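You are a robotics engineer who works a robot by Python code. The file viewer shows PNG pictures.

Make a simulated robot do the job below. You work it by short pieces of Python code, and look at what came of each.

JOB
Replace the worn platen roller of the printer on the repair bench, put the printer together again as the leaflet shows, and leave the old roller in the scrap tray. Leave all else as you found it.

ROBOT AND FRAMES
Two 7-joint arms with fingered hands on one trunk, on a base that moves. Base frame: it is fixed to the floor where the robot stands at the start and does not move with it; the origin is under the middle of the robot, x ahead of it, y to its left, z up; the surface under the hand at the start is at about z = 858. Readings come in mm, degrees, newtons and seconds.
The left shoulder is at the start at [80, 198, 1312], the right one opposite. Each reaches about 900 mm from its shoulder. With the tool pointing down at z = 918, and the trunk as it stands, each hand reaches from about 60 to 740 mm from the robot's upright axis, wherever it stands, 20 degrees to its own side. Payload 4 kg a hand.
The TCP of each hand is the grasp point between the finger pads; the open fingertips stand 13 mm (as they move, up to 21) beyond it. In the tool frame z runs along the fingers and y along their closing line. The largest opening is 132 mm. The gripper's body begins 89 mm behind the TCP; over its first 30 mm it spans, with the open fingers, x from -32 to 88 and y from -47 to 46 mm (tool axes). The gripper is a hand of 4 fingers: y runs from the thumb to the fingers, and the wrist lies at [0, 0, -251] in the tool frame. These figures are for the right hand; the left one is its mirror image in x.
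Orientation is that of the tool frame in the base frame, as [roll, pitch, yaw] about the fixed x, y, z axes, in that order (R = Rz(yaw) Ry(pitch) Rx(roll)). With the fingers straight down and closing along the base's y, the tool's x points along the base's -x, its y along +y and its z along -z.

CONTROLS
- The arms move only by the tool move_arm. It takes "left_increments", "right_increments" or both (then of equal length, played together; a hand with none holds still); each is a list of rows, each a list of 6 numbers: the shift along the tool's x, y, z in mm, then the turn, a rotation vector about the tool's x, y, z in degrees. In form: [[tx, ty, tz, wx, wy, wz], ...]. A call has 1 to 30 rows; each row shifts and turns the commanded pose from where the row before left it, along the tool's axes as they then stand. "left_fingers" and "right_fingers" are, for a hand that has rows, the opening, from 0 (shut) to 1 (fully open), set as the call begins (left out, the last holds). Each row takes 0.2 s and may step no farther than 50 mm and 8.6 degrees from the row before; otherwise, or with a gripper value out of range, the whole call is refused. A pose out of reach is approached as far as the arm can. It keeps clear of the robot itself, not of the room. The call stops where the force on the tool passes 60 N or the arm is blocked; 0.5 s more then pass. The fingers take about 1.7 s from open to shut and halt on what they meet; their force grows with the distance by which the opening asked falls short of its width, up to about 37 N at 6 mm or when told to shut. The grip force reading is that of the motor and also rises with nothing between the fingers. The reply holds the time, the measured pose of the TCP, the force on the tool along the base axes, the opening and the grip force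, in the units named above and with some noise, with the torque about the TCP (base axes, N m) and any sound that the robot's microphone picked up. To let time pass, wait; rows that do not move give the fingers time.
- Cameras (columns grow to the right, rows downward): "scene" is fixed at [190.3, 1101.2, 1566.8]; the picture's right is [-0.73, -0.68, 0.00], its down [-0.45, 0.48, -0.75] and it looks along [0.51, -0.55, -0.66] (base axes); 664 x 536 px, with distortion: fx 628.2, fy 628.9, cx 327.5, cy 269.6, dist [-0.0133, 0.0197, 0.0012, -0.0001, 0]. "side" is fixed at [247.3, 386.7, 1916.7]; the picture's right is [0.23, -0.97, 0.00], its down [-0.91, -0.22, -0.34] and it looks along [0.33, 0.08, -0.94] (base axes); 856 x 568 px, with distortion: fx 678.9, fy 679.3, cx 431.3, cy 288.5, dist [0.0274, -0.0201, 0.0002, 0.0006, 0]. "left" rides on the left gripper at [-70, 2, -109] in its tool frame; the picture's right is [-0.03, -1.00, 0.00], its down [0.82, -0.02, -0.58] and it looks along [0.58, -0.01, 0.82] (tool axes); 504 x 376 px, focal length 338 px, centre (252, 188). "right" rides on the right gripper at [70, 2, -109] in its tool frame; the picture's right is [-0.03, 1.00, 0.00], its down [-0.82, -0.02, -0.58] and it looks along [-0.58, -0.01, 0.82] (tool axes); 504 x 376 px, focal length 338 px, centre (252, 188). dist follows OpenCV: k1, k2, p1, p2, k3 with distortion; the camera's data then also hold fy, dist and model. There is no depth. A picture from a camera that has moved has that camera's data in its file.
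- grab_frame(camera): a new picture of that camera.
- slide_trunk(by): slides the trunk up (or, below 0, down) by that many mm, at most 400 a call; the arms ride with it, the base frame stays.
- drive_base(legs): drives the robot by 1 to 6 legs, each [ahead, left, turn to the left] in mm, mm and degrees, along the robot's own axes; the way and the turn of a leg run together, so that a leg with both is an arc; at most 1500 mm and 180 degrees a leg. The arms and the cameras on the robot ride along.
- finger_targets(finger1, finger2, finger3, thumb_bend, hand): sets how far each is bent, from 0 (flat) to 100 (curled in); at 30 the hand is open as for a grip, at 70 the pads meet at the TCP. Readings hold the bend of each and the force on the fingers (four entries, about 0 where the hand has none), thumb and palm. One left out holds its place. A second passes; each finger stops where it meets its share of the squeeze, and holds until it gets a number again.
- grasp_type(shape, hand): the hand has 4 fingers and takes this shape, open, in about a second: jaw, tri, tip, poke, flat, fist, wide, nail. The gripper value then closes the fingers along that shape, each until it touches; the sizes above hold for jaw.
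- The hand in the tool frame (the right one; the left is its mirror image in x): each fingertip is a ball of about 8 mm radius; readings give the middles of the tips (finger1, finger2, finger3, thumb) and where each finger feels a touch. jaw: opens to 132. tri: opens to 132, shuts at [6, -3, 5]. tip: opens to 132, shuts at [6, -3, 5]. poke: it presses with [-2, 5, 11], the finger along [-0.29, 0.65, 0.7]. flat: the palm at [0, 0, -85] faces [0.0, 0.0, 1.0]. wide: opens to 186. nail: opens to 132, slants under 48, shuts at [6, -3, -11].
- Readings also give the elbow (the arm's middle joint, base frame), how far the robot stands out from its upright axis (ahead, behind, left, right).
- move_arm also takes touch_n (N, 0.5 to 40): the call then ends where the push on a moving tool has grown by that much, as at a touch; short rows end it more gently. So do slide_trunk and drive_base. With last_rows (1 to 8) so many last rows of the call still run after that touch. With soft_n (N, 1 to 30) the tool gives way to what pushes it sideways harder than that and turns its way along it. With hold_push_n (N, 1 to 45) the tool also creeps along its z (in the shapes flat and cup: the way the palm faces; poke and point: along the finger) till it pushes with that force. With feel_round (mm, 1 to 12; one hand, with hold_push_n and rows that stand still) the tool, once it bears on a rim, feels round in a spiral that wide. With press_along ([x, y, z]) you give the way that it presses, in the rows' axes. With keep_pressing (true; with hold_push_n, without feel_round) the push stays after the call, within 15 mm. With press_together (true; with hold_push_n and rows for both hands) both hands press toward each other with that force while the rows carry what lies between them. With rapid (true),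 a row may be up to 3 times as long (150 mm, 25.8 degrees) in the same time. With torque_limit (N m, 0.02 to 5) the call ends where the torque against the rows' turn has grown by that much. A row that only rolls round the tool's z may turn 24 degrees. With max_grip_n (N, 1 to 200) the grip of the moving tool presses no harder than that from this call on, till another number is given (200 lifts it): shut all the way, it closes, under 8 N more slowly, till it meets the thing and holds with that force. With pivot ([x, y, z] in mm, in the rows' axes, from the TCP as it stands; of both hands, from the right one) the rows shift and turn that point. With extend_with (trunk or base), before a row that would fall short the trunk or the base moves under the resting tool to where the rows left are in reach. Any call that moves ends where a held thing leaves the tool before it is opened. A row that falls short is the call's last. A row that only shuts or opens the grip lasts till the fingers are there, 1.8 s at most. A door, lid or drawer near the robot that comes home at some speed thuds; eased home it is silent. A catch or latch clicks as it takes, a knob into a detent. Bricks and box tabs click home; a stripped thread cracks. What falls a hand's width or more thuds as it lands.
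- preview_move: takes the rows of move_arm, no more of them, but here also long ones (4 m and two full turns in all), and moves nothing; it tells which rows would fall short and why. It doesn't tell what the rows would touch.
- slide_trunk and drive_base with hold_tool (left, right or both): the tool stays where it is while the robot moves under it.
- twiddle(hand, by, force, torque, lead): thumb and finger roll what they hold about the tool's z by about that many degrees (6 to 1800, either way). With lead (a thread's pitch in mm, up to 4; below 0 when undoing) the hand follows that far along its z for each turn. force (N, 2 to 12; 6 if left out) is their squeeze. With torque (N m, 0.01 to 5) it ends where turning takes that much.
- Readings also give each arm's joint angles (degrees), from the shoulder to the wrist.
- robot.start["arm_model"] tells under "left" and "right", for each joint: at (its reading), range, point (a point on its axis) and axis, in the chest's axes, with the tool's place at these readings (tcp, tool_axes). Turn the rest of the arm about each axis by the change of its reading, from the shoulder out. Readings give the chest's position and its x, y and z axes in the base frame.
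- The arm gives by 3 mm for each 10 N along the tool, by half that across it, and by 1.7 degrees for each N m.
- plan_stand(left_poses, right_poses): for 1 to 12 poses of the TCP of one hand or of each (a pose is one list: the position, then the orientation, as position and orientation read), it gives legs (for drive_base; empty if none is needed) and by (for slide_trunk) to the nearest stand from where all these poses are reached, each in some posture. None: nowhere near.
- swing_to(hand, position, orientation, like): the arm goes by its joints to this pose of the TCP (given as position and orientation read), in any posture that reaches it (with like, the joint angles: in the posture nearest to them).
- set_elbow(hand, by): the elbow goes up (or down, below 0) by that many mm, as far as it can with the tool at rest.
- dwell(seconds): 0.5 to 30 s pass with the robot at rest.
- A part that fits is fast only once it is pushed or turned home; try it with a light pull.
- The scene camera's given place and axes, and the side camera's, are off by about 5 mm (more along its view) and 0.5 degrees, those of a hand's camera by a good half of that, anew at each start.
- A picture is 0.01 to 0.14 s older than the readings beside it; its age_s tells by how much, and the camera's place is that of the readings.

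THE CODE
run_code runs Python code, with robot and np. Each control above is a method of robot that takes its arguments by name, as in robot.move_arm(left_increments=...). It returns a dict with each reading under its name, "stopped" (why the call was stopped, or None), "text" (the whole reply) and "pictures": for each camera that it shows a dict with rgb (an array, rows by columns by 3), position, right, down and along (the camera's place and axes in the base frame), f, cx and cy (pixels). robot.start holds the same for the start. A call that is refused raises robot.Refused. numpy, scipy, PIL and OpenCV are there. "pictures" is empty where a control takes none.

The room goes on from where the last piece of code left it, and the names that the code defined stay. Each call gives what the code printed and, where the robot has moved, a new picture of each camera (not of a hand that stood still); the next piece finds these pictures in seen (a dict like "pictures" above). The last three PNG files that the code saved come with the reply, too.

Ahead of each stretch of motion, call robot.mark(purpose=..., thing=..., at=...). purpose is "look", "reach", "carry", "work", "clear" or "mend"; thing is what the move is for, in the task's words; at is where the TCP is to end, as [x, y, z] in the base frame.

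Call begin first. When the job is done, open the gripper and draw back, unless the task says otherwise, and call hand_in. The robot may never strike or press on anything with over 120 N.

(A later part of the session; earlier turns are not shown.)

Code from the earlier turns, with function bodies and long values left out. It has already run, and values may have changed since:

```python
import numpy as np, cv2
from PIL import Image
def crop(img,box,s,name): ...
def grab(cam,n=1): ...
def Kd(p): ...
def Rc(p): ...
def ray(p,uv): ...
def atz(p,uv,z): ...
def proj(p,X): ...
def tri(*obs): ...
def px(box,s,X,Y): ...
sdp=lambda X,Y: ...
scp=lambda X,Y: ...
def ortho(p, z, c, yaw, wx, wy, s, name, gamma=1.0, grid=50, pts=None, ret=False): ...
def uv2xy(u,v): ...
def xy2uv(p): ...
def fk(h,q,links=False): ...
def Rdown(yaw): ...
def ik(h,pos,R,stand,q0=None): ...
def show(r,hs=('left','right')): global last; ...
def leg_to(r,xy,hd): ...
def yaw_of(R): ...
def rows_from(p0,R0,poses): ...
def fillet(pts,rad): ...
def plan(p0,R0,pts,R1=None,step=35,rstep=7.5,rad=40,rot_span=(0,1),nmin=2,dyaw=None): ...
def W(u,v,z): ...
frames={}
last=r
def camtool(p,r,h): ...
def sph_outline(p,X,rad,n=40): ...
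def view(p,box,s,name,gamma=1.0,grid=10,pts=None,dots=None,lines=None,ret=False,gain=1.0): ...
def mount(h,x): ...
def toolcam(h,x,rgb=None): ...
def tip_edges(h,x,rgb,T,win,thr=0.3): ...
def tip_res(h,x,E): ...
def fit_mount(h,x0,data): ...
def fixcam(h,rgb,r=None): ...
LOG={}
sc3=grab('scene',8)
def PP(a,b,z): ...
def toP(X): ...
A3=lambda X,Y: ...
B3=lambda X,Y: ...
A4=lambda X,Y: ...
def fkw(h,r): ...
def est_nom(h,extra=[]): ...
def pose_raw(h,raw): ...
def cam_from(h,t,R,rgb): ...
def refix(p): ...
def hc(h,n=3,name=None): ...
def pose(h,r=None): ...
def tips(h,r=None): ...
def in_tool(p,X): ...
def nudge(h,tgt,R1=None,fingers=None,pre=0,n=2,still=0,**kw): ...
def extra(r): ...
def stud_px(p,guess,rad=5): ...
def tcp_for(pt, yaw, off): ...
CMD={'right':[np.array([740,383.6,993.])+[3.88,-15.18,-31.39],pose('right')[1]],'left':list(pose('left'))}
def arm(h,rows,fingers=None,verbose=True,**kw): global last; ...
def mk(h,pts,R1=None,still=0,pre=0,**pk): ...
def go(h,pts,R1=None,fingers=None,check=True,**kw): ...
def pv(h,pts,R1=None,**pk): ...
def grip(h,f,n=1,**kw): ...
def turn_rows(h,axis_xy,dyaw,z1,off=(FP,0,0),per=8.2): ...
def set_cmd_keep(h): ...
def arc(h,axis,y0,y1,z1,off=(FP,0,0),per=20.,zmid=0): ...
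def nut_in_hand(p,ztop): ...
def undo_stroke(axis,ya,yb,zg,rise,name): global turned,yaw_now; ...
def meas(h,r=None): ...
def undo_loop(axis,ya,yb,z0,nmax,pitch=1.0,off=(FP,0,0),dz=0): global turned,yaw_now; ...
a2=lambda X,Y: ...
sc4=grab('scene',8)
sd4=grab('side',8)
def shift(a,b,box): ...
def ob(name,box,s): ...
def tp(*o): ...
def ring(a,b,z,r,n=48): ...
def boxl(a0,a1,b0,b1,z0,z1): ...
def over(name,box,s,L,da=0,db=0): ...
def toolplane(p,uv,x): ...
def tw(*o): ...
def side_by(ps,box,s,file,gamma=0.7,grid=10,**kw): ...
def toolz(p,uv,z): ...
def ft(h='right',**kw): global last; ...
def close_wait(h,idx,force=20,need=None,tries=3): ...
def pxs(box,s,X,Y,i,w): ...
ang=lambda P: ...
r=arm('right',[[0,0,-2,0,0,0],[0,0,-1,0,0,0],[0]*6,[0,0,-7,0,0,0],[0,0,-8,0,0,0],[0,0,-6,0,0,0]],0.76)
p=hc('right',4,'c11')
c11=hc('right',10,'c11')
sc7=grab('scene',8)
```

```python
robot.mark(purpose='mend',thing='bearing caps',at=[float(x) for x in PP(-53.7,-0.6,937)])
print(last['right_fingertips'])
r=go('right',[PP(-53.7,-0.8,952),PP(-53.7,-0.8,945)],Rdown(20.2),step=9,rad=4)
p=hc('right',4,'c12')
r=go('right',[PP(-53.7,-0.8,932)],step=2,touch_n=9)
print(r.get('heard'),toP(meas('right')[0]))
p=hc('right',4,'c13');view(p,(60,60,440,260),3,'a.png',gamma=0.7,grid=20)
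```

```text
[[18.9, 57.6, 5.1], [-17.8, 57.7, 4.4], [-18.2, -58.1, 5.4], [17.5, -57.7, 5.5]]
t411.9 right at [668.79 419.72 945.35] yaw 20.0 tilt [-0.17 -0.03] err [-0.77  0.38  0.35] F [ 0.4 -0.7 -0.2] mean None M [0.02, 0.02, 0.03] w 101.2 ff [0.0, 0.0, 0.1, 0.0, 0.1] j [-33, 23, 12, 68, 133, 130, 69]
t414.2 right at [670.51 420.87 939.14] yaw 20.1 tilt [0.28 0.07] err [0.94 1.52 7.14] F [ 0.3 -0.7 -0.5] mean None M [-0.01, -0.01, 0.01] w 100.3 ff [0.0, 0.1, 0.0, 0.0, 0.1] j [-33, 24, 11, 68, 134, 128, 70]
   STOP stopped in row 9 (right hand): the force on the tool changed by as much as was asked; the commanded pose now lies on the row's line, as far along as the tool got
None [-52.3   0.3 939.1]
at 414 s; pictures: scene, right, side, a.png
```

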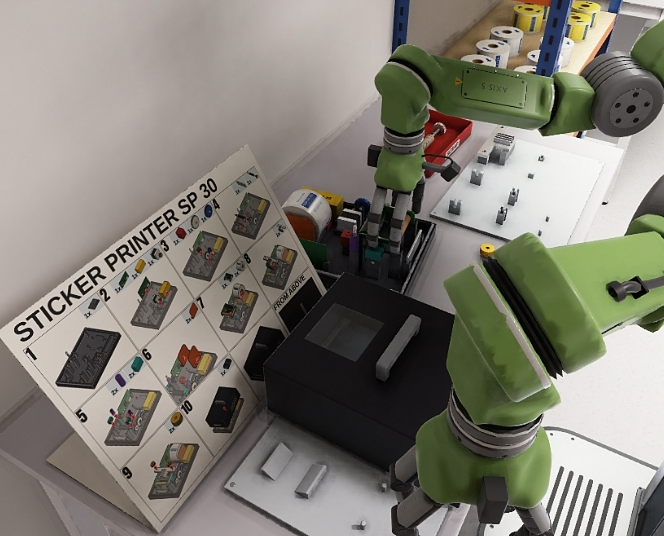

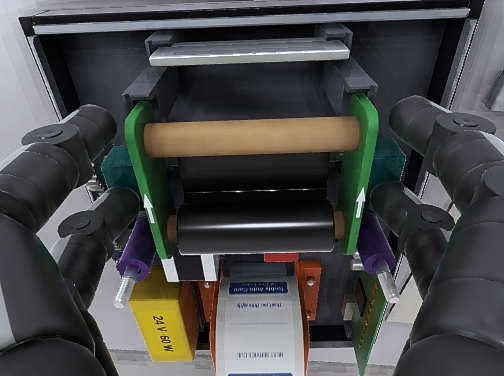

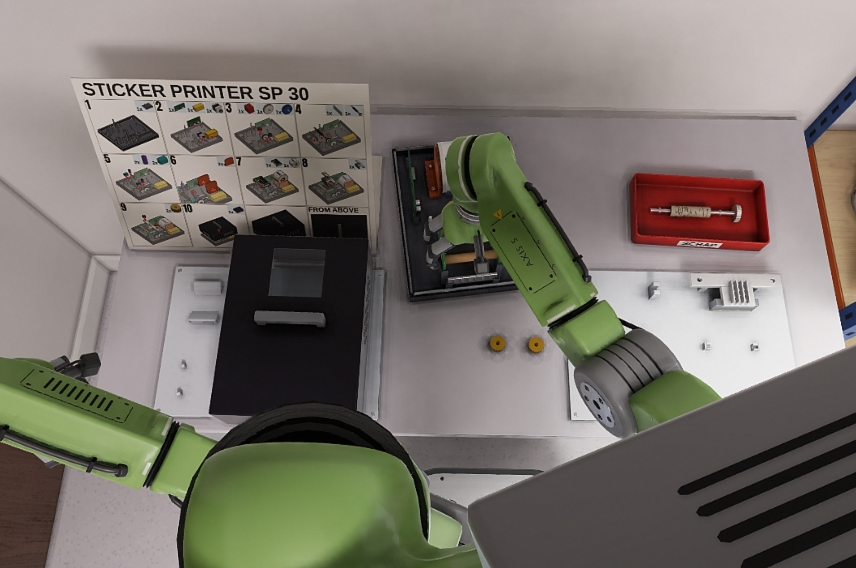

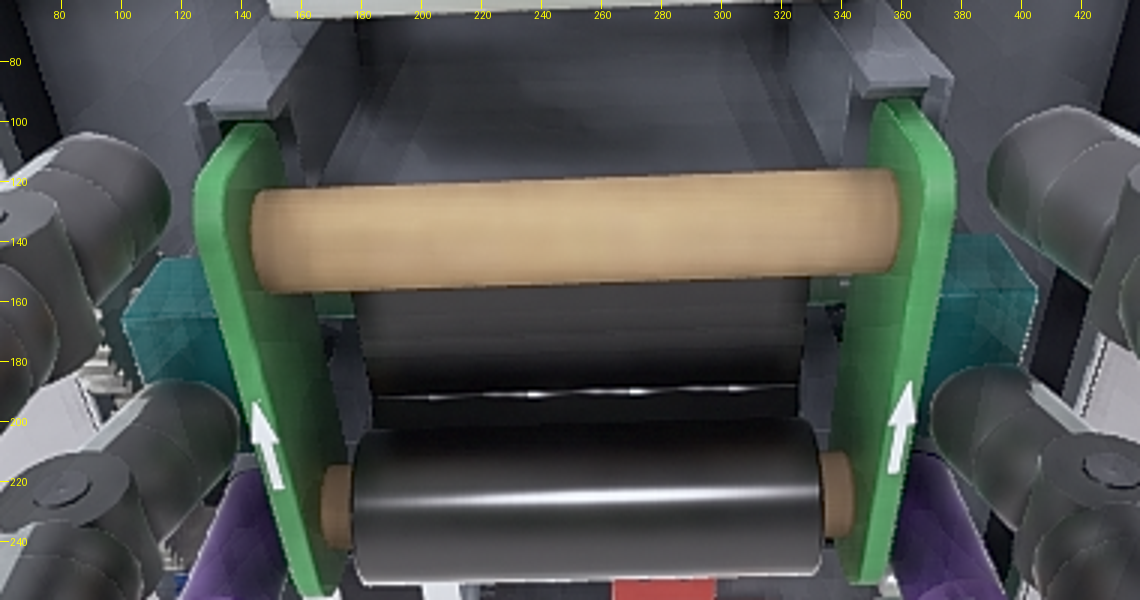

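```python
SOUNDS=[]
def grab(cam,n=1):
    acc=None
    for i in range(n):
        r=robot.grab_frame(camera=cam)
        if r.get('heard'): print('HEARD in grab',r['heard'],r['clock'])
        p=r['pictures'][cam]
        a=p['rgb'].astype(np.float32)
        acc=a if acc is None else acc+a
    global lastg; lastg=r
    p=dict(p); p['rgb']=np.clip(acc/n,0,255)
    return p
r=arm('right',[[0,0,0.6,0,0,0],[0,0,0.6,0,0,0],[0]*6,[0]*6,[0]*6],hold_push_n=12)
print(r.get('heard'),toP(meas('right')[0]))
p=hc('right',4,'c14');print(lastg['text'][:1500])
```

```text
t415.7 right at [669.01 422.24 937.66] yaw 20.0 tilt [ 0.54 -0.21] err [-1.5   1.37 -0.28] F [-2.7  0.3 13.2] mean [-2.99, -0.06, 12.69] M [-0.26, -0.28, -0.16] w 101.4 ff [0.0, 3.5, 9.2, 0.0, 0.1] j [-33, 24, 10, 67, 135, 127, 71]
   tips [[18.9, 57.6, 5.1], [-18.2, 59.5, 5.6], [-17.9, -58.4, 5.2], [17.5, -57.7, 5.5]] touch [None, [-16.2, 63.0, 13.2], [-16.0, -62.1, 13.3], None]
None [-53.2   2.1 937.7]
taken
at 416 s; pictures: scene, side
```

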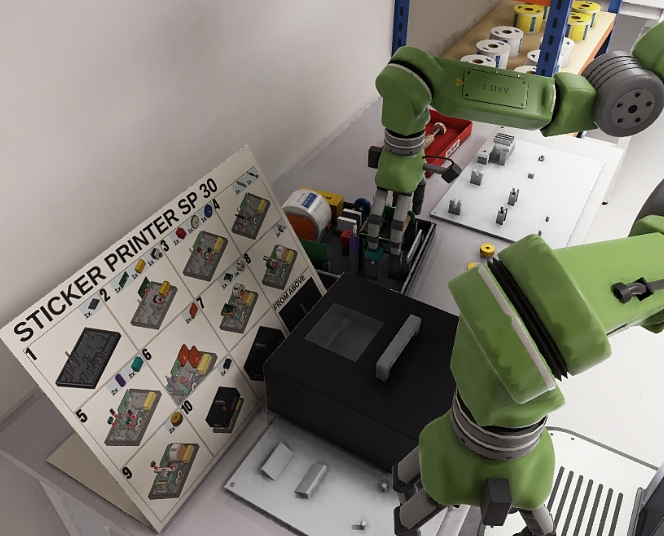

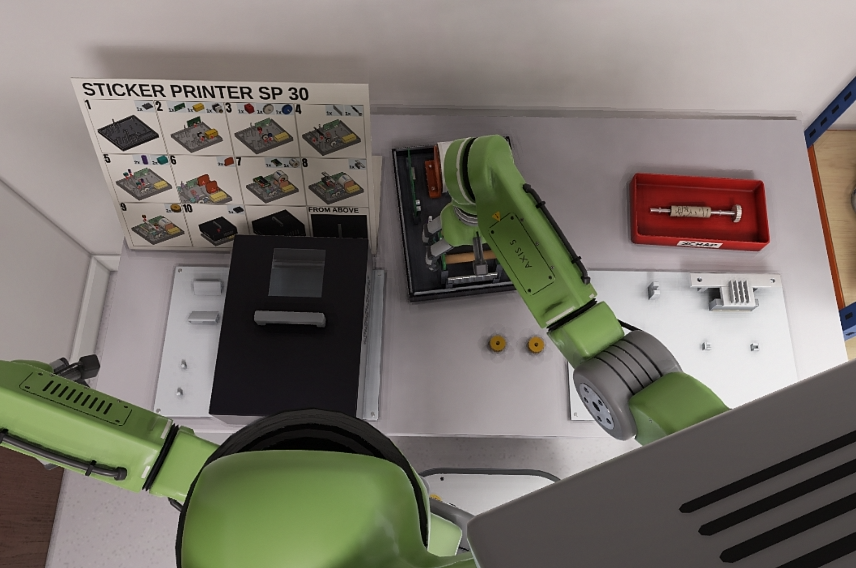

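```python
r=arm('right',[[0,0,-6,0,0,0],[0,-1,-5,0.8,0,0],[0,-4,0,0.8,0,0]])
CMD['right']=list(meas('right'));print(toP(meas('right')[0]))
r=arm('right',[[0,0,1.5,0,0,0]]*7,touch_n=7)
print(r.get('heard'),toP(meas('right')[0]))
p=hc('right',4,'c15');view(p,(60,60,440,260),3,'a.png',gamma=0.7,grid=20)
```

```text
t416.8 right at [669.95 416.5  943.2 ] yaw 20.3 tilt [ 0.49 -1.61] err [-0.67 -1.08 -5.55] F [ 0.1  0.2 -0.6] mean None M [-0.02, 0.02, -0.01] w 99.8 ff [0.0, 0.0, 0.1, 0.0, 0.0] j [-33, 24, 12, 67, 132, 130, 68]
[-54.3  -3.6 943.2]
t418.6 right at [672.15 416.35 939.79] yaw 20.6 tilt [ 0.58 -1.1 ] err [2.1  0.14 7.08] F [0.4 1.2 1.4] mean None M [0.08, -0.01, -0.03] w 100.4 ff [0.1, 1.0, 0.0, 0.0, 0.0] j [-33, 24, 12, 67, 133, 129, 68]
   STOP stopped in row 7 (right hand): the force on the tool changed by as much as was asked; the commanded pose now lies on the row's line, as far along as the tool got
   ['heard: snap']
   tips [[18.9, 57.6, 5.1], [-18.3, 57.9, 5.1], [-17.7, -58.3, 5.1], [17.5, -57.7, 5.5]] touch [None, [-18.1, 60.6, 14.1], None, None]
snap [-52.3  -4.5 939.8]
at 419 s; pictures: scene, right, side, a.png
```

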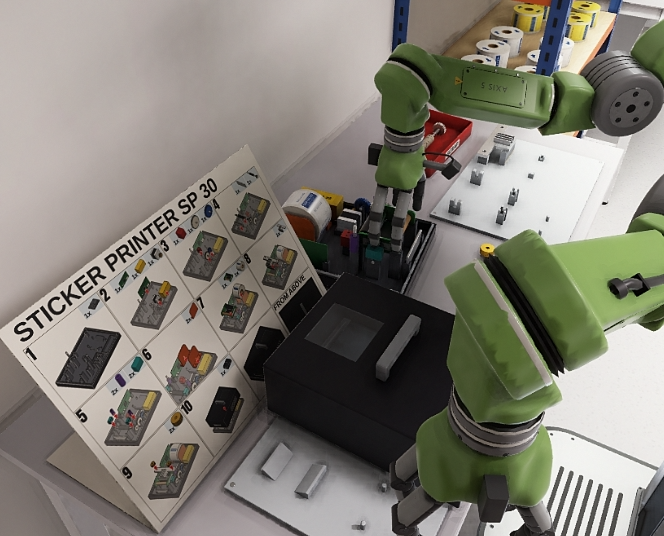

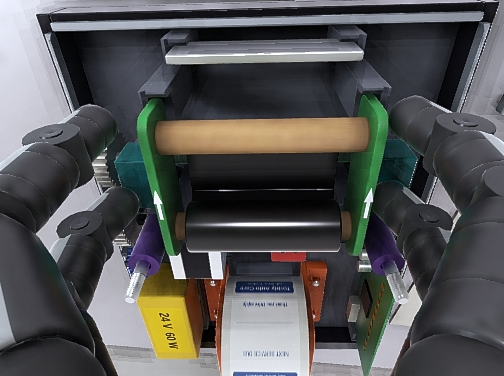

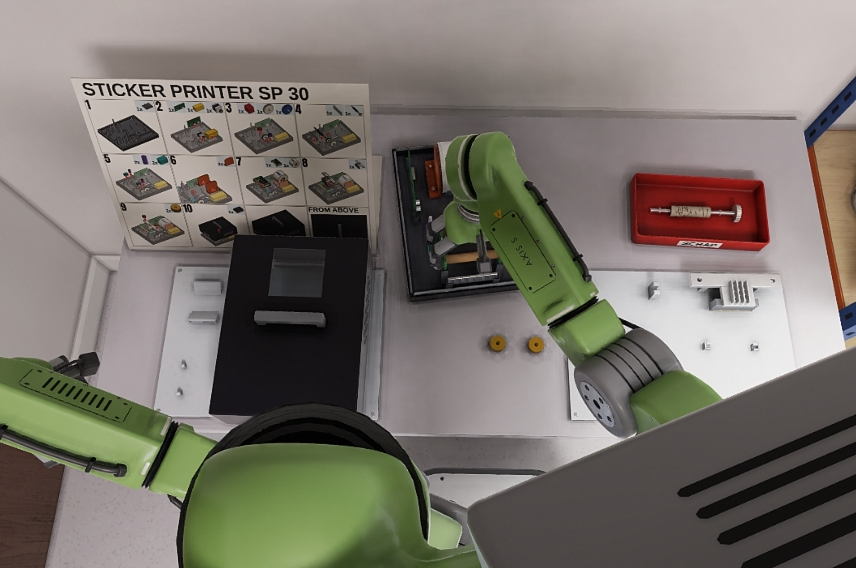

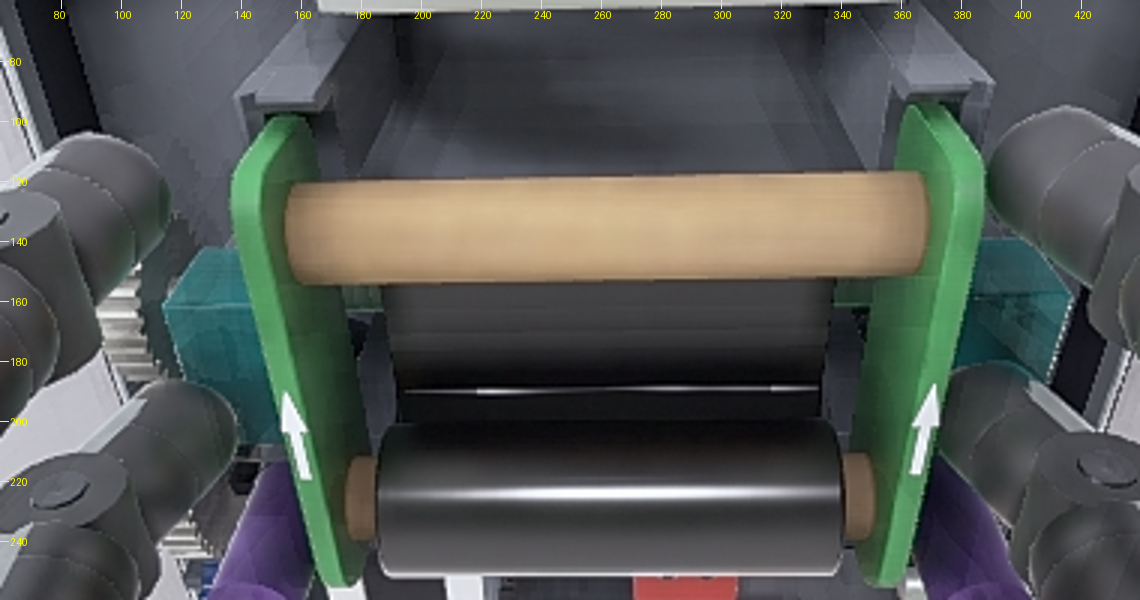

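```python
robot.mark(purpose='work',thing='ribbon cassette',at=[float(x) for x in PP(-37,-0.4,951)])
a0,b0,z0=toP(CMD['right'][0])
r=go('right',[PP(a0-0.5,b0,958)],step=10)
r=go('right',[PP(-37.5,-0.4,958)],Rdown(20.2),fingers=0.517,step=8,still=1)
p=hc('right',4,'c16');print(toP(meas('right')[0]),r['right_fingertips'])
view(p,(90,50,410,240),3.6,'a.png',gamma=0.7,grid=10)
```

```text
t419.6 right at [670.14 416.77 959.02] yaw 20.5 tilt [ 0.61 -1.3 ] err [-1.56  0.58  1.02] F [-0.6 -0.5 -0.8] mean None M [0.04, 0.04, 0.01] w 100.0 ff [0.1, 0.0, 0.0, 0.0, 0.1] j [-33, 23, 14, 68, 129, 134, 65]
t420.8 right at [683.36 424.02 958.44] yaw 20.0 tilt [ 0.17 -0.48] err [-1.25 -1.35  0.44] F [-1.   0.2 -0.1] mean None M [-0.01, 0.01, -0.01] w 69.2 ff [0.0, 0.0, 0.1, 0.1, 0.0] j [-32, 26, 12, 65, 132, 131, 67]
[-39.1  -1.2 958.4] [[17.9, 40.9, 5.4], [-18.5, 40.9, 4.7], [-18.6, -41.2, 5.4], [18.3, -44.1, 5.7]]
at 421 s; pictures: scene, right, side, a.png
```

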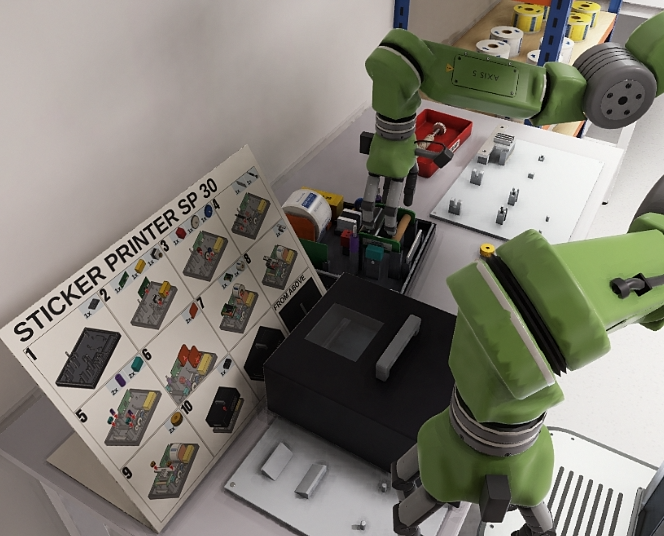

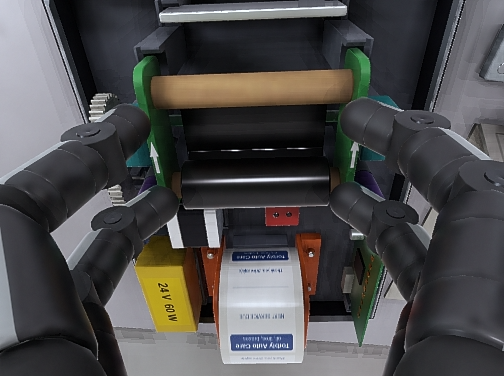

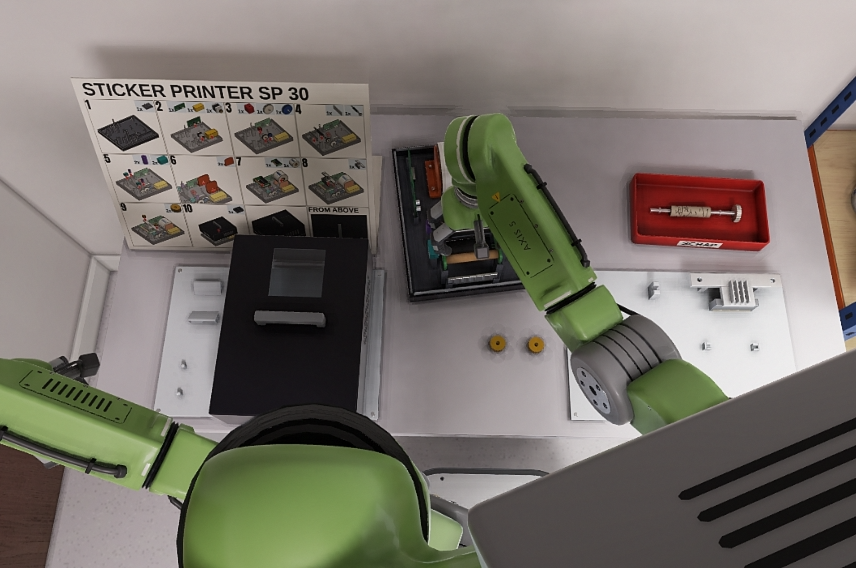

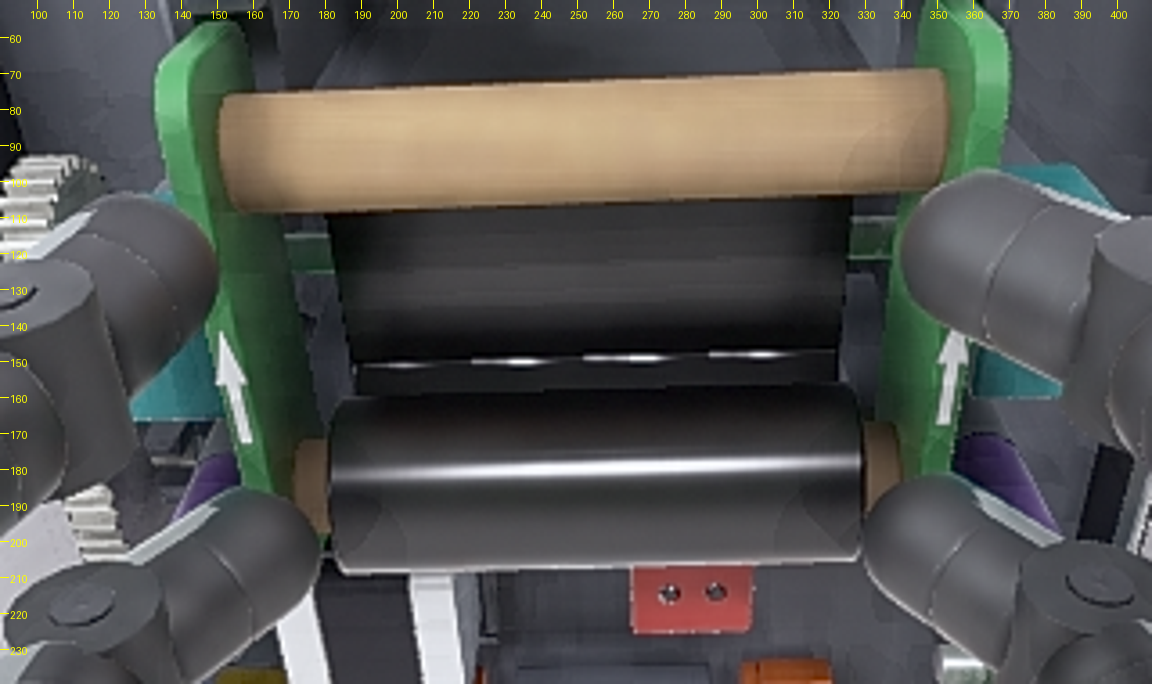

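```python
a0,b0,z0=toP(CMD['right'][0])
r=go('right',[PP(a0+0.7,b0+1.2,956),PP(a0+0.7,b0+1.2,944)],step=1.6,rad=0.5,touch_n=10)
print(r.get('heard'),toP(meas('right')[0]))
p=hc('right',4,'c17');view(p,(90,40,410,240),3.6,'a.png',gamma=0.7,grid=10)
```

```text
t423.7 right at [685.11 426.94 952.14] yaw 20.2 tilt [-0.09  0.31] err [0.57 0.53 8.14] F [ 1.2  0.5 -0.1] mean None M [0.01, -0.01, -0.02] w 68.6 ff [0.1, 0.4, 0.1, 0.0, 0.0] j [-32, 27, 11, 65, 134, 128, 69]
   STOP stopped in row 12 (right hand): the force on the tool changed by as much as was asked; the commanded pose now lies on the row's line, as far along as the tool got
   tips [[18.0, 43.3, 6.0], [-18.7, 43.1, 5.7], [-17.6, -42.6, 4.4], [17.5, -42.4, 5.1]] touch [None, [-17.4, 43.3, 15.4], None, None]
None [-36.5   0.9 952.1]
at 424 s; pictures: scene, right, side, a.png
```

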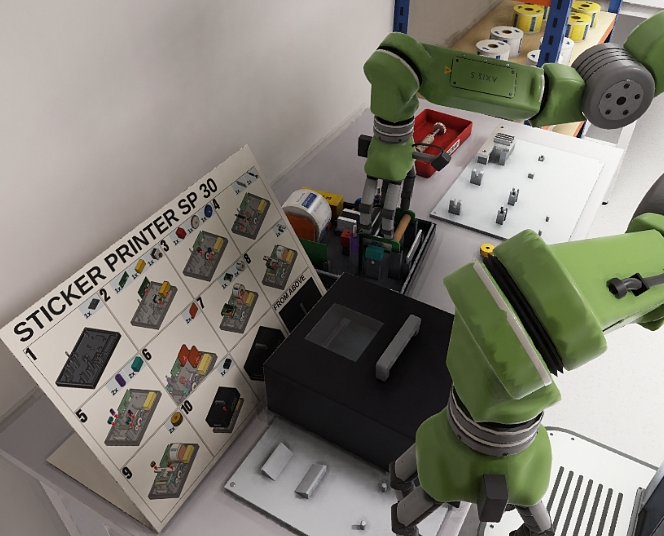

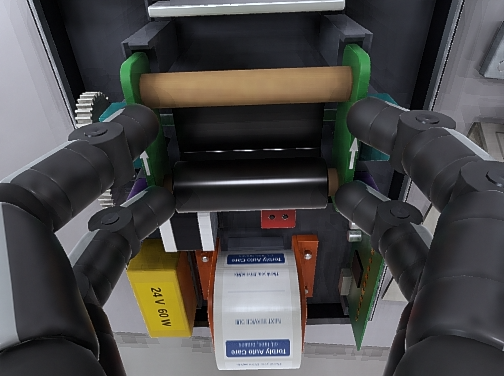

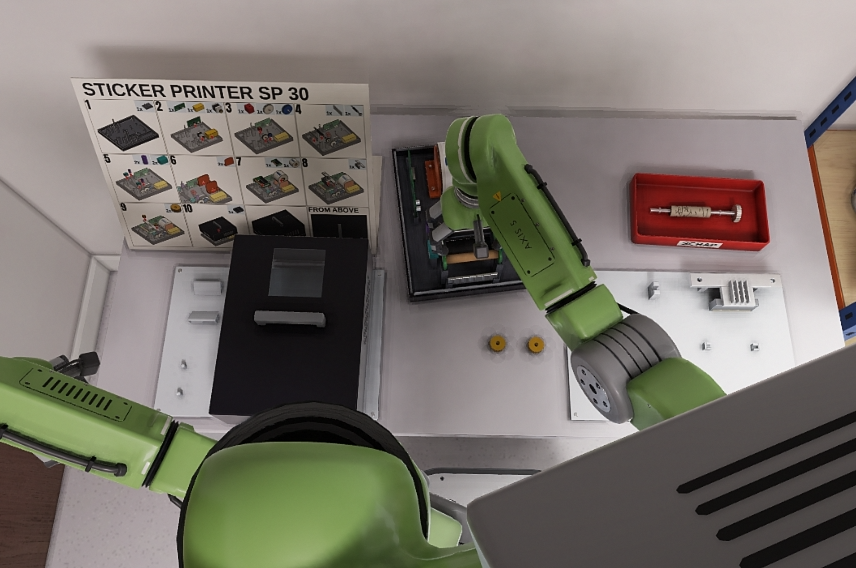

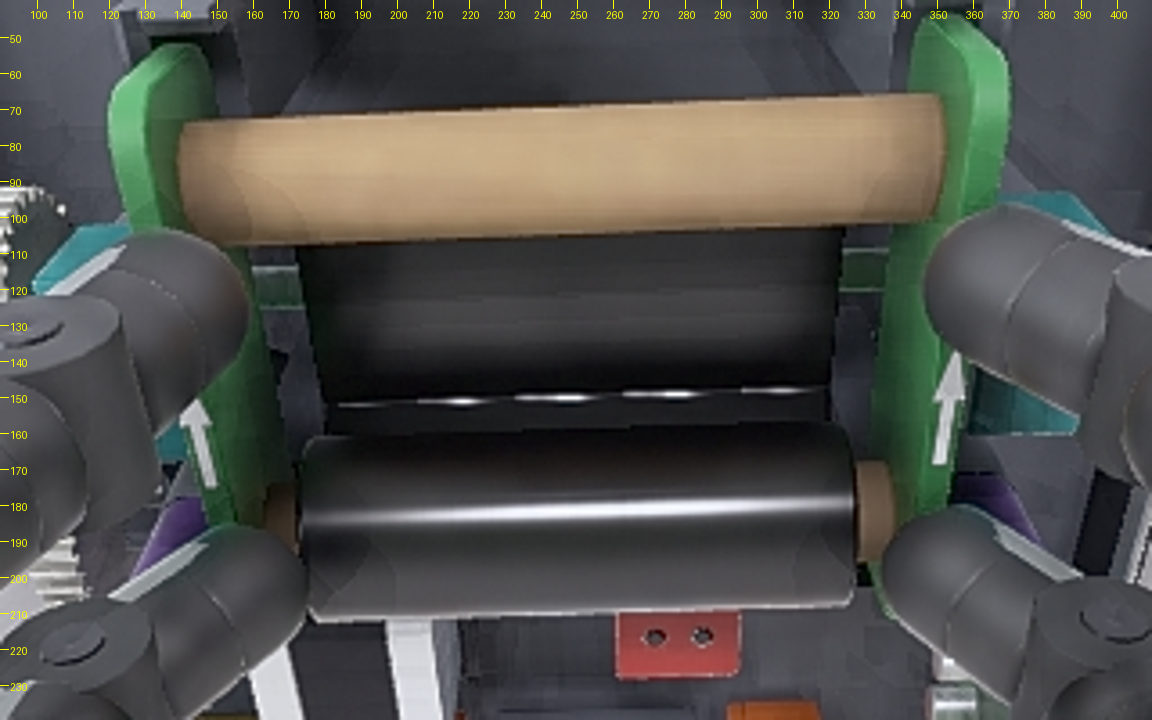

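```python
r=arm('right',[[0,-0.4,0.8,0,0,0],[0,-0.4,0.8,0,0,0],[0]*6,[0]*6,[0]*6],hold_push_n=20)
print(r.get('heard'),toP(meas('right')[0]))
p=hc('right',6,'c18')
side_by([frames['c1'],p],(100,30,180,130),7,'a.png',gamma=0.7)
side_by([frames['c1'],p],(320,20,400,120),7,'b.png',gamma=0.7)
```

```text
t424.8 right at [685.   426.74 950.11] yaw 20.2 tilt [-0.18  0.34] err [-0.39  0.55 -0.43] F [-4.3 -1.4 20.9] mean [-3.28, -1.41, 19.65] M [0.32, 0.23, 0.14] w 68.2 ff [8.0, 6.6, 1.3, 0.2, 4.7] j [-32, 28, 10, 64, 135, 127, 69]
   tips [[17.4, 41.9, 4.2], [-18.4, 42.2, 4.9], [-17.6, -42.6, 4.4], [17.5, -42.4, 5.1]] touch [[18.5, 42.9, 13.6], [-18.6, 43.9, 14.2], [-20.2, -43.7, 14.0], [17.5, -46.7, 12.8]]
None [-36.7   0.8 950.1]
at 425 s; pictures: scene, side, a.png, b.png
```

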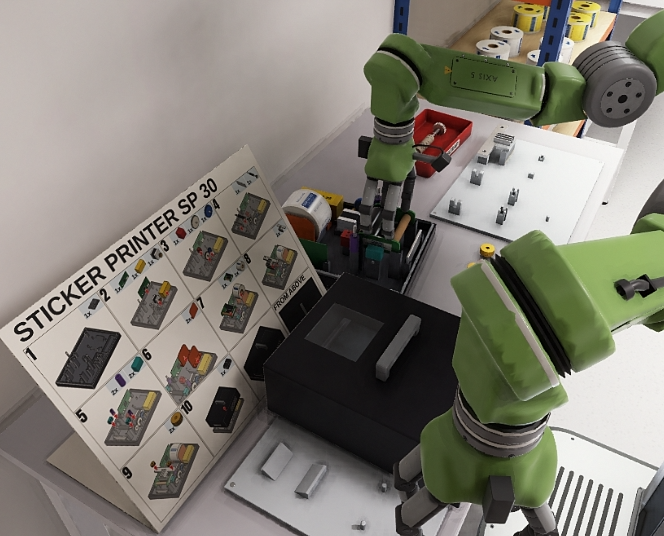

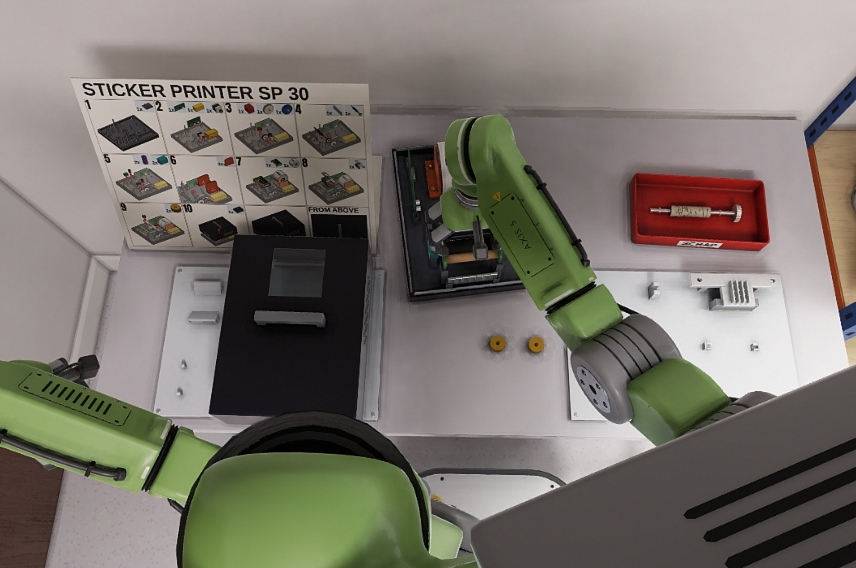

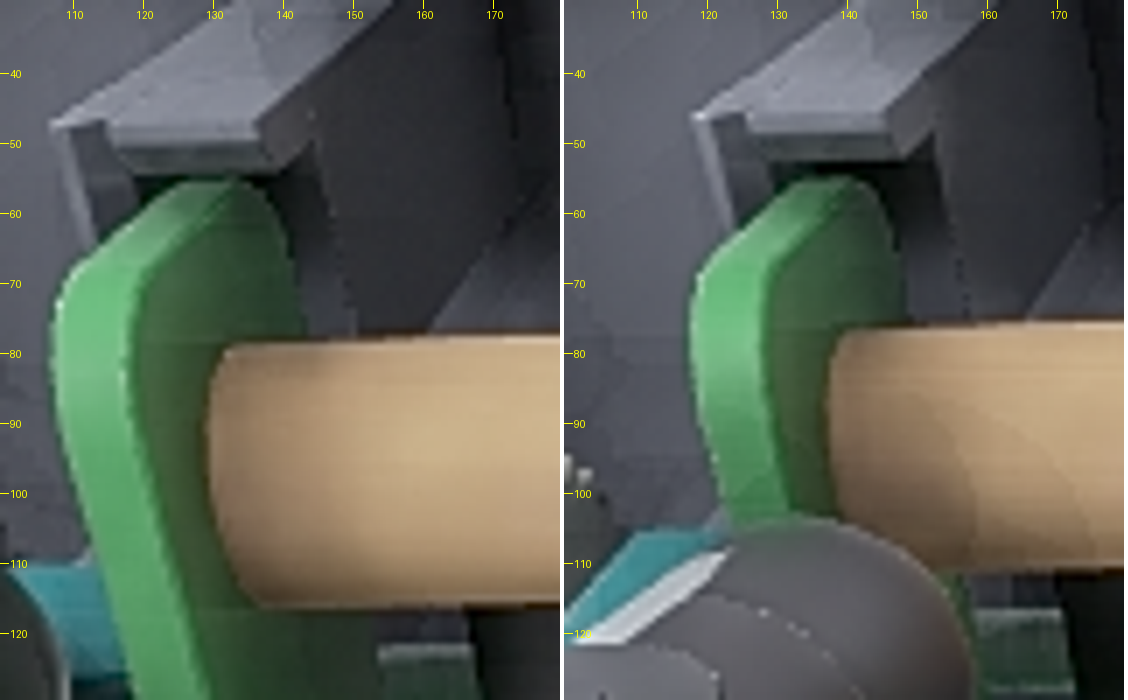

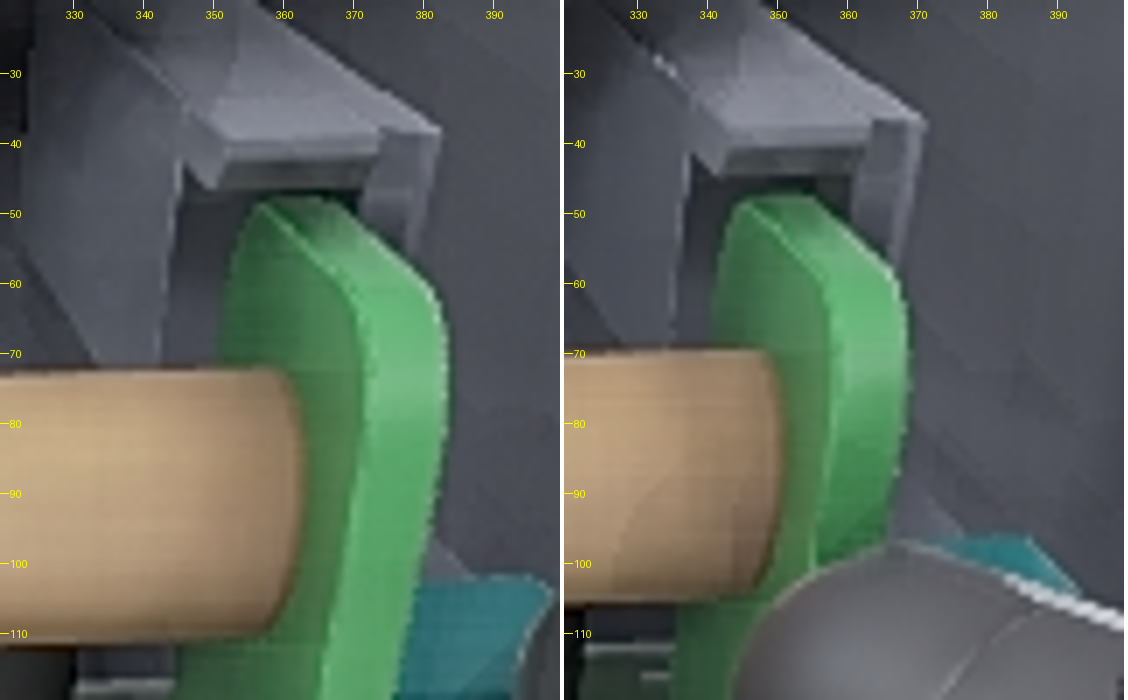

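```python
im=Image.new('RGB',(1210,904))
for i,k in enumerate(['h1','h2','h4','h7']):
    im.paste(view(frames[k],(0,0,504,376),1.2,'',gamma=0.8,grid=50,ret=True),((i%2)*605,(i//2)*452))
im.save('a.png')
for k in ['h0','h1','h2','h3','h4','h5','h6','h7']:
    f=frames[k];print(k,f['t'].round(1),toP(f['t']),round(yaw_of(f['R']),1),f['rd']['right_width'],f['rd']['right_fingertips'],f['rd']['right_finger forces'],f['rd']['right_wrist_force'],f['rd'].get('right_touch'))
view(frames['h3'],(0,0,504,376),2.4,'b.png',gamma=0.7,grid=20)
print(LOG['head_home'][0],LOG['head_home'][2][0],LOG['head_park'][0],LOG['head_park'][2][0])
```

```text
h0 [705.2 432.  993.3] [-15.9  -1.4 993.3] 110.3 73.2 [[17.1, 45.0, 4.8], [-18.7, 45.7, 4.9], [-18.2, -44.7, 4.9], [18.7, -44.6, 4.8]] [0.0, 0.0, 0.0, 0.1, 0.1, 0.1] [0.3, 0.8, 0.4] None
h1 [705.4 433.3 948.7] [-15.2  -0.2 948.7] 110.5 63.4 [[17.6, 40.3, 4.2], [-18.6, 39.7, 4.6], [-18.4, -40.2, 5.0], [17.8, -38.6, 5.6]] [0.0, 0.0, 0.0, 0.0, 0.0, 0.0] [-0.2, -0.7, 0.5] None
h2 [705.4 432.9 946.9] [-15.4  -0.5 946.9] 110.4 48.2 [[18.5, 32.1, 5.2], [-16.9, 31.9, 4.6], [-18.0, -31.3, 5.0], [18.5, -30.9, 4.9]] [23.8, 23.3, 23.2, 0.1, 23.9, 0.0] [0.1, -0.1, 0.3] [[18.1, 28.3, 4.7], [-17.6, 29.1, 4.2], [-18.1, -26.0, 5.2], [18.3, -25.9, 4.6]]
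h3 [704.  433.3 973.6] [-16.6   0.3 973.6] 110.3 47.8 [[18.5, 32.1, 5.2], [-18.9, 31.8, 4.7], [-17.7, -30.0, 4.3], [17.9, -29.7, 4.3]] [34.6, 33.6, 31.9, 0.0, 36.3, 0.0] [0.0, -0.4, -1.9] [[18.4, 27.4, 4.9], [-17.2, 27.8, 4.4], [-17.9, -25.2, 5.4], [18.4, -26.1, 3.7]]
h4 [ 704.7  432.3 1013.2] [ -16.3   -0.9 1013.2] 110.3 47.8 [[18.5, 32.1, 5.2], [-18.9, 31.8, 4.7], [-17.7, -30.0, 4.3], [17.9, -29.7, 4.3]] [34.8, 33.7, 32.0, 0.0, 36.3, 0.0] [-0.9, 0.0, -1.6] [[17.7, 28.0, 4.8], [-18.5, 27.1, 3.7], [-17.7, -25.2, 4.5], [18.4, -26.2, 3.4]]
h5 [721.   -6.5 912.7] [-154.  -417.9  912.7] 102.7 48.1 [[18.5, 32.1, 5.2], [-18.9, 31.8, 4.7], [-17.7, -30.0, 4.3], [17.9, -29.7, 4.3]] [34.3, 33.4, 32.0, 0.0, 35.6, 0.1] [-0.2, 0.3, -1.8] [[18.0, 27.2, 5.1], [-18.2, 27.4, 4.1], [-18.0, -25.6, 5.0], [18.0, -26.0, 4.2]]
h6 [720.7  -7.  895.3] [-154.4 -418.2  895.3] 102.6 48.1 [[18.5, 32.1, 5.2], [-18.9, 31.8, 4.7], [-17.7, -30.0, 4.3], [17.9, -29.7, 4.3]] [34.3, 33.5, 32.4, 0.1, 35.6, 0.0] [1.2, -0.5, -2.2] [[18.0, 27.4, 5.2], [-17.5, 28.0, 4.2], [-17.6, -25.9, 3.5], [18.0, -26.3, 3.7]]
h7 [720.2  -7.2 896.7] [-154.9 -418.3  896.7] 102.8 66.1 [[18.0, 42.4, 4.7], [-18.1, 41.3, 5.1], [-18.0, -41.3, 5.2], [18.4, -40.5, 4.9]] [0.0, 0.1, 0.1, 0.0, 0.0, 0.1] [0.4, 0.2, -0.1] None
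[704.67 432.94 946.87] [705.22 432.72 946.34] [720.46  -7.03 894.99] [719.71  -6.93 896.94]
at 425 s; pictures: a.png, b.png
```

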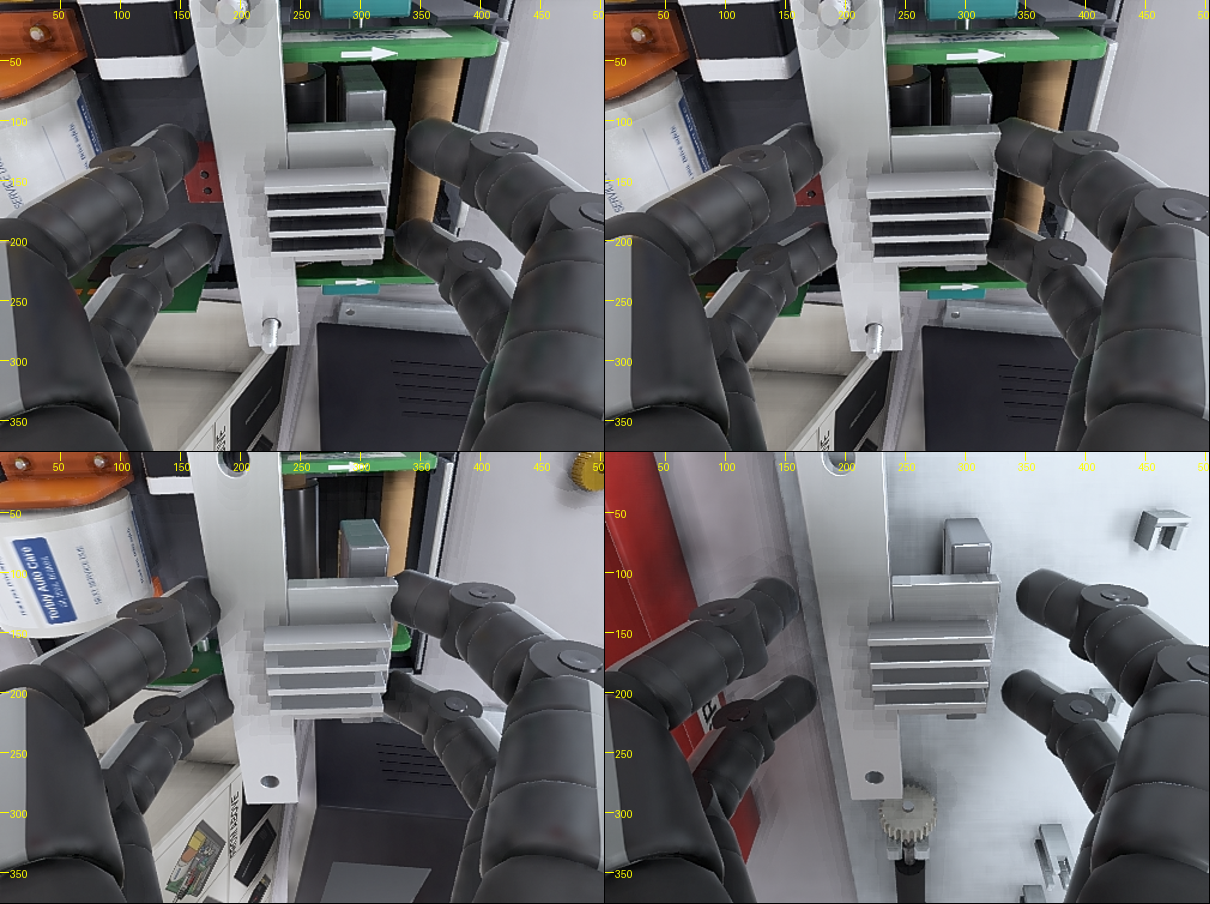

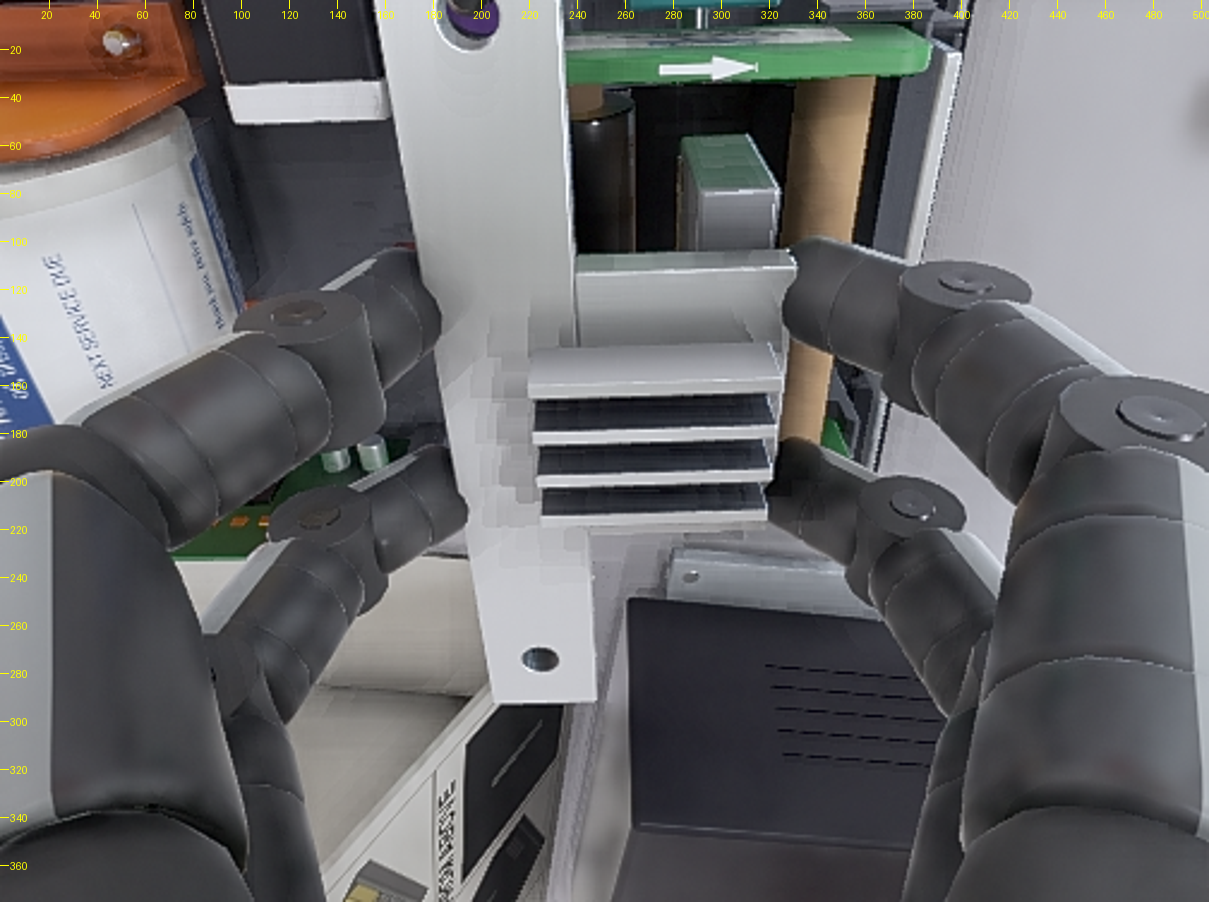

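```python
T=np.array([720.4,-7.1,895.2])
robot.mark(purpose='reach',thing='print head',at=[float(x) for x in T])
CMD['right'][0]=CMD['right'][0]-np.array([0,0,9.5])
p0=CMD['right'][0]
r=go('right',[[p0[0],p0[1],1000],[T[0],T[1]+25,985],[T[0],T[1],950],[T[0],T[1],918]],Rdown(102.7),step=32,rad=25,rot_span=(0.15,0.85))
CMD['right']=list(meas('right'))
p=hc('right',4,'h8')
sd8=grab('side',6);sc8=grab('scene',6)
side_by([sc4,sc8],(345,185,425,285),7,'a.png',gamma=0.7)
side_by([sd4,sd8],(420,205,525,290),5.6,'b.png',gamma=0.7)
view(p,(130,0,380,320),3,'c.png',gamma=0.9,grid=10)
```

```text
t430.1 right at [717.72  -8.36 923.98] yaw 102.4 tilt [ 0.16 -0.82] err [-2.68 -1.26  5.98] F [1.  0.2 0.1] mean None M [0.03, 0.01, -0.02] w 67.5 ff [0.1, 0.0, 0.1, 0.1, 0.0] j [22, -10, 45, 66, 135, 126, -67]
at 430 s; pictures: scene, right, side, a.png, b.png, c.png
```

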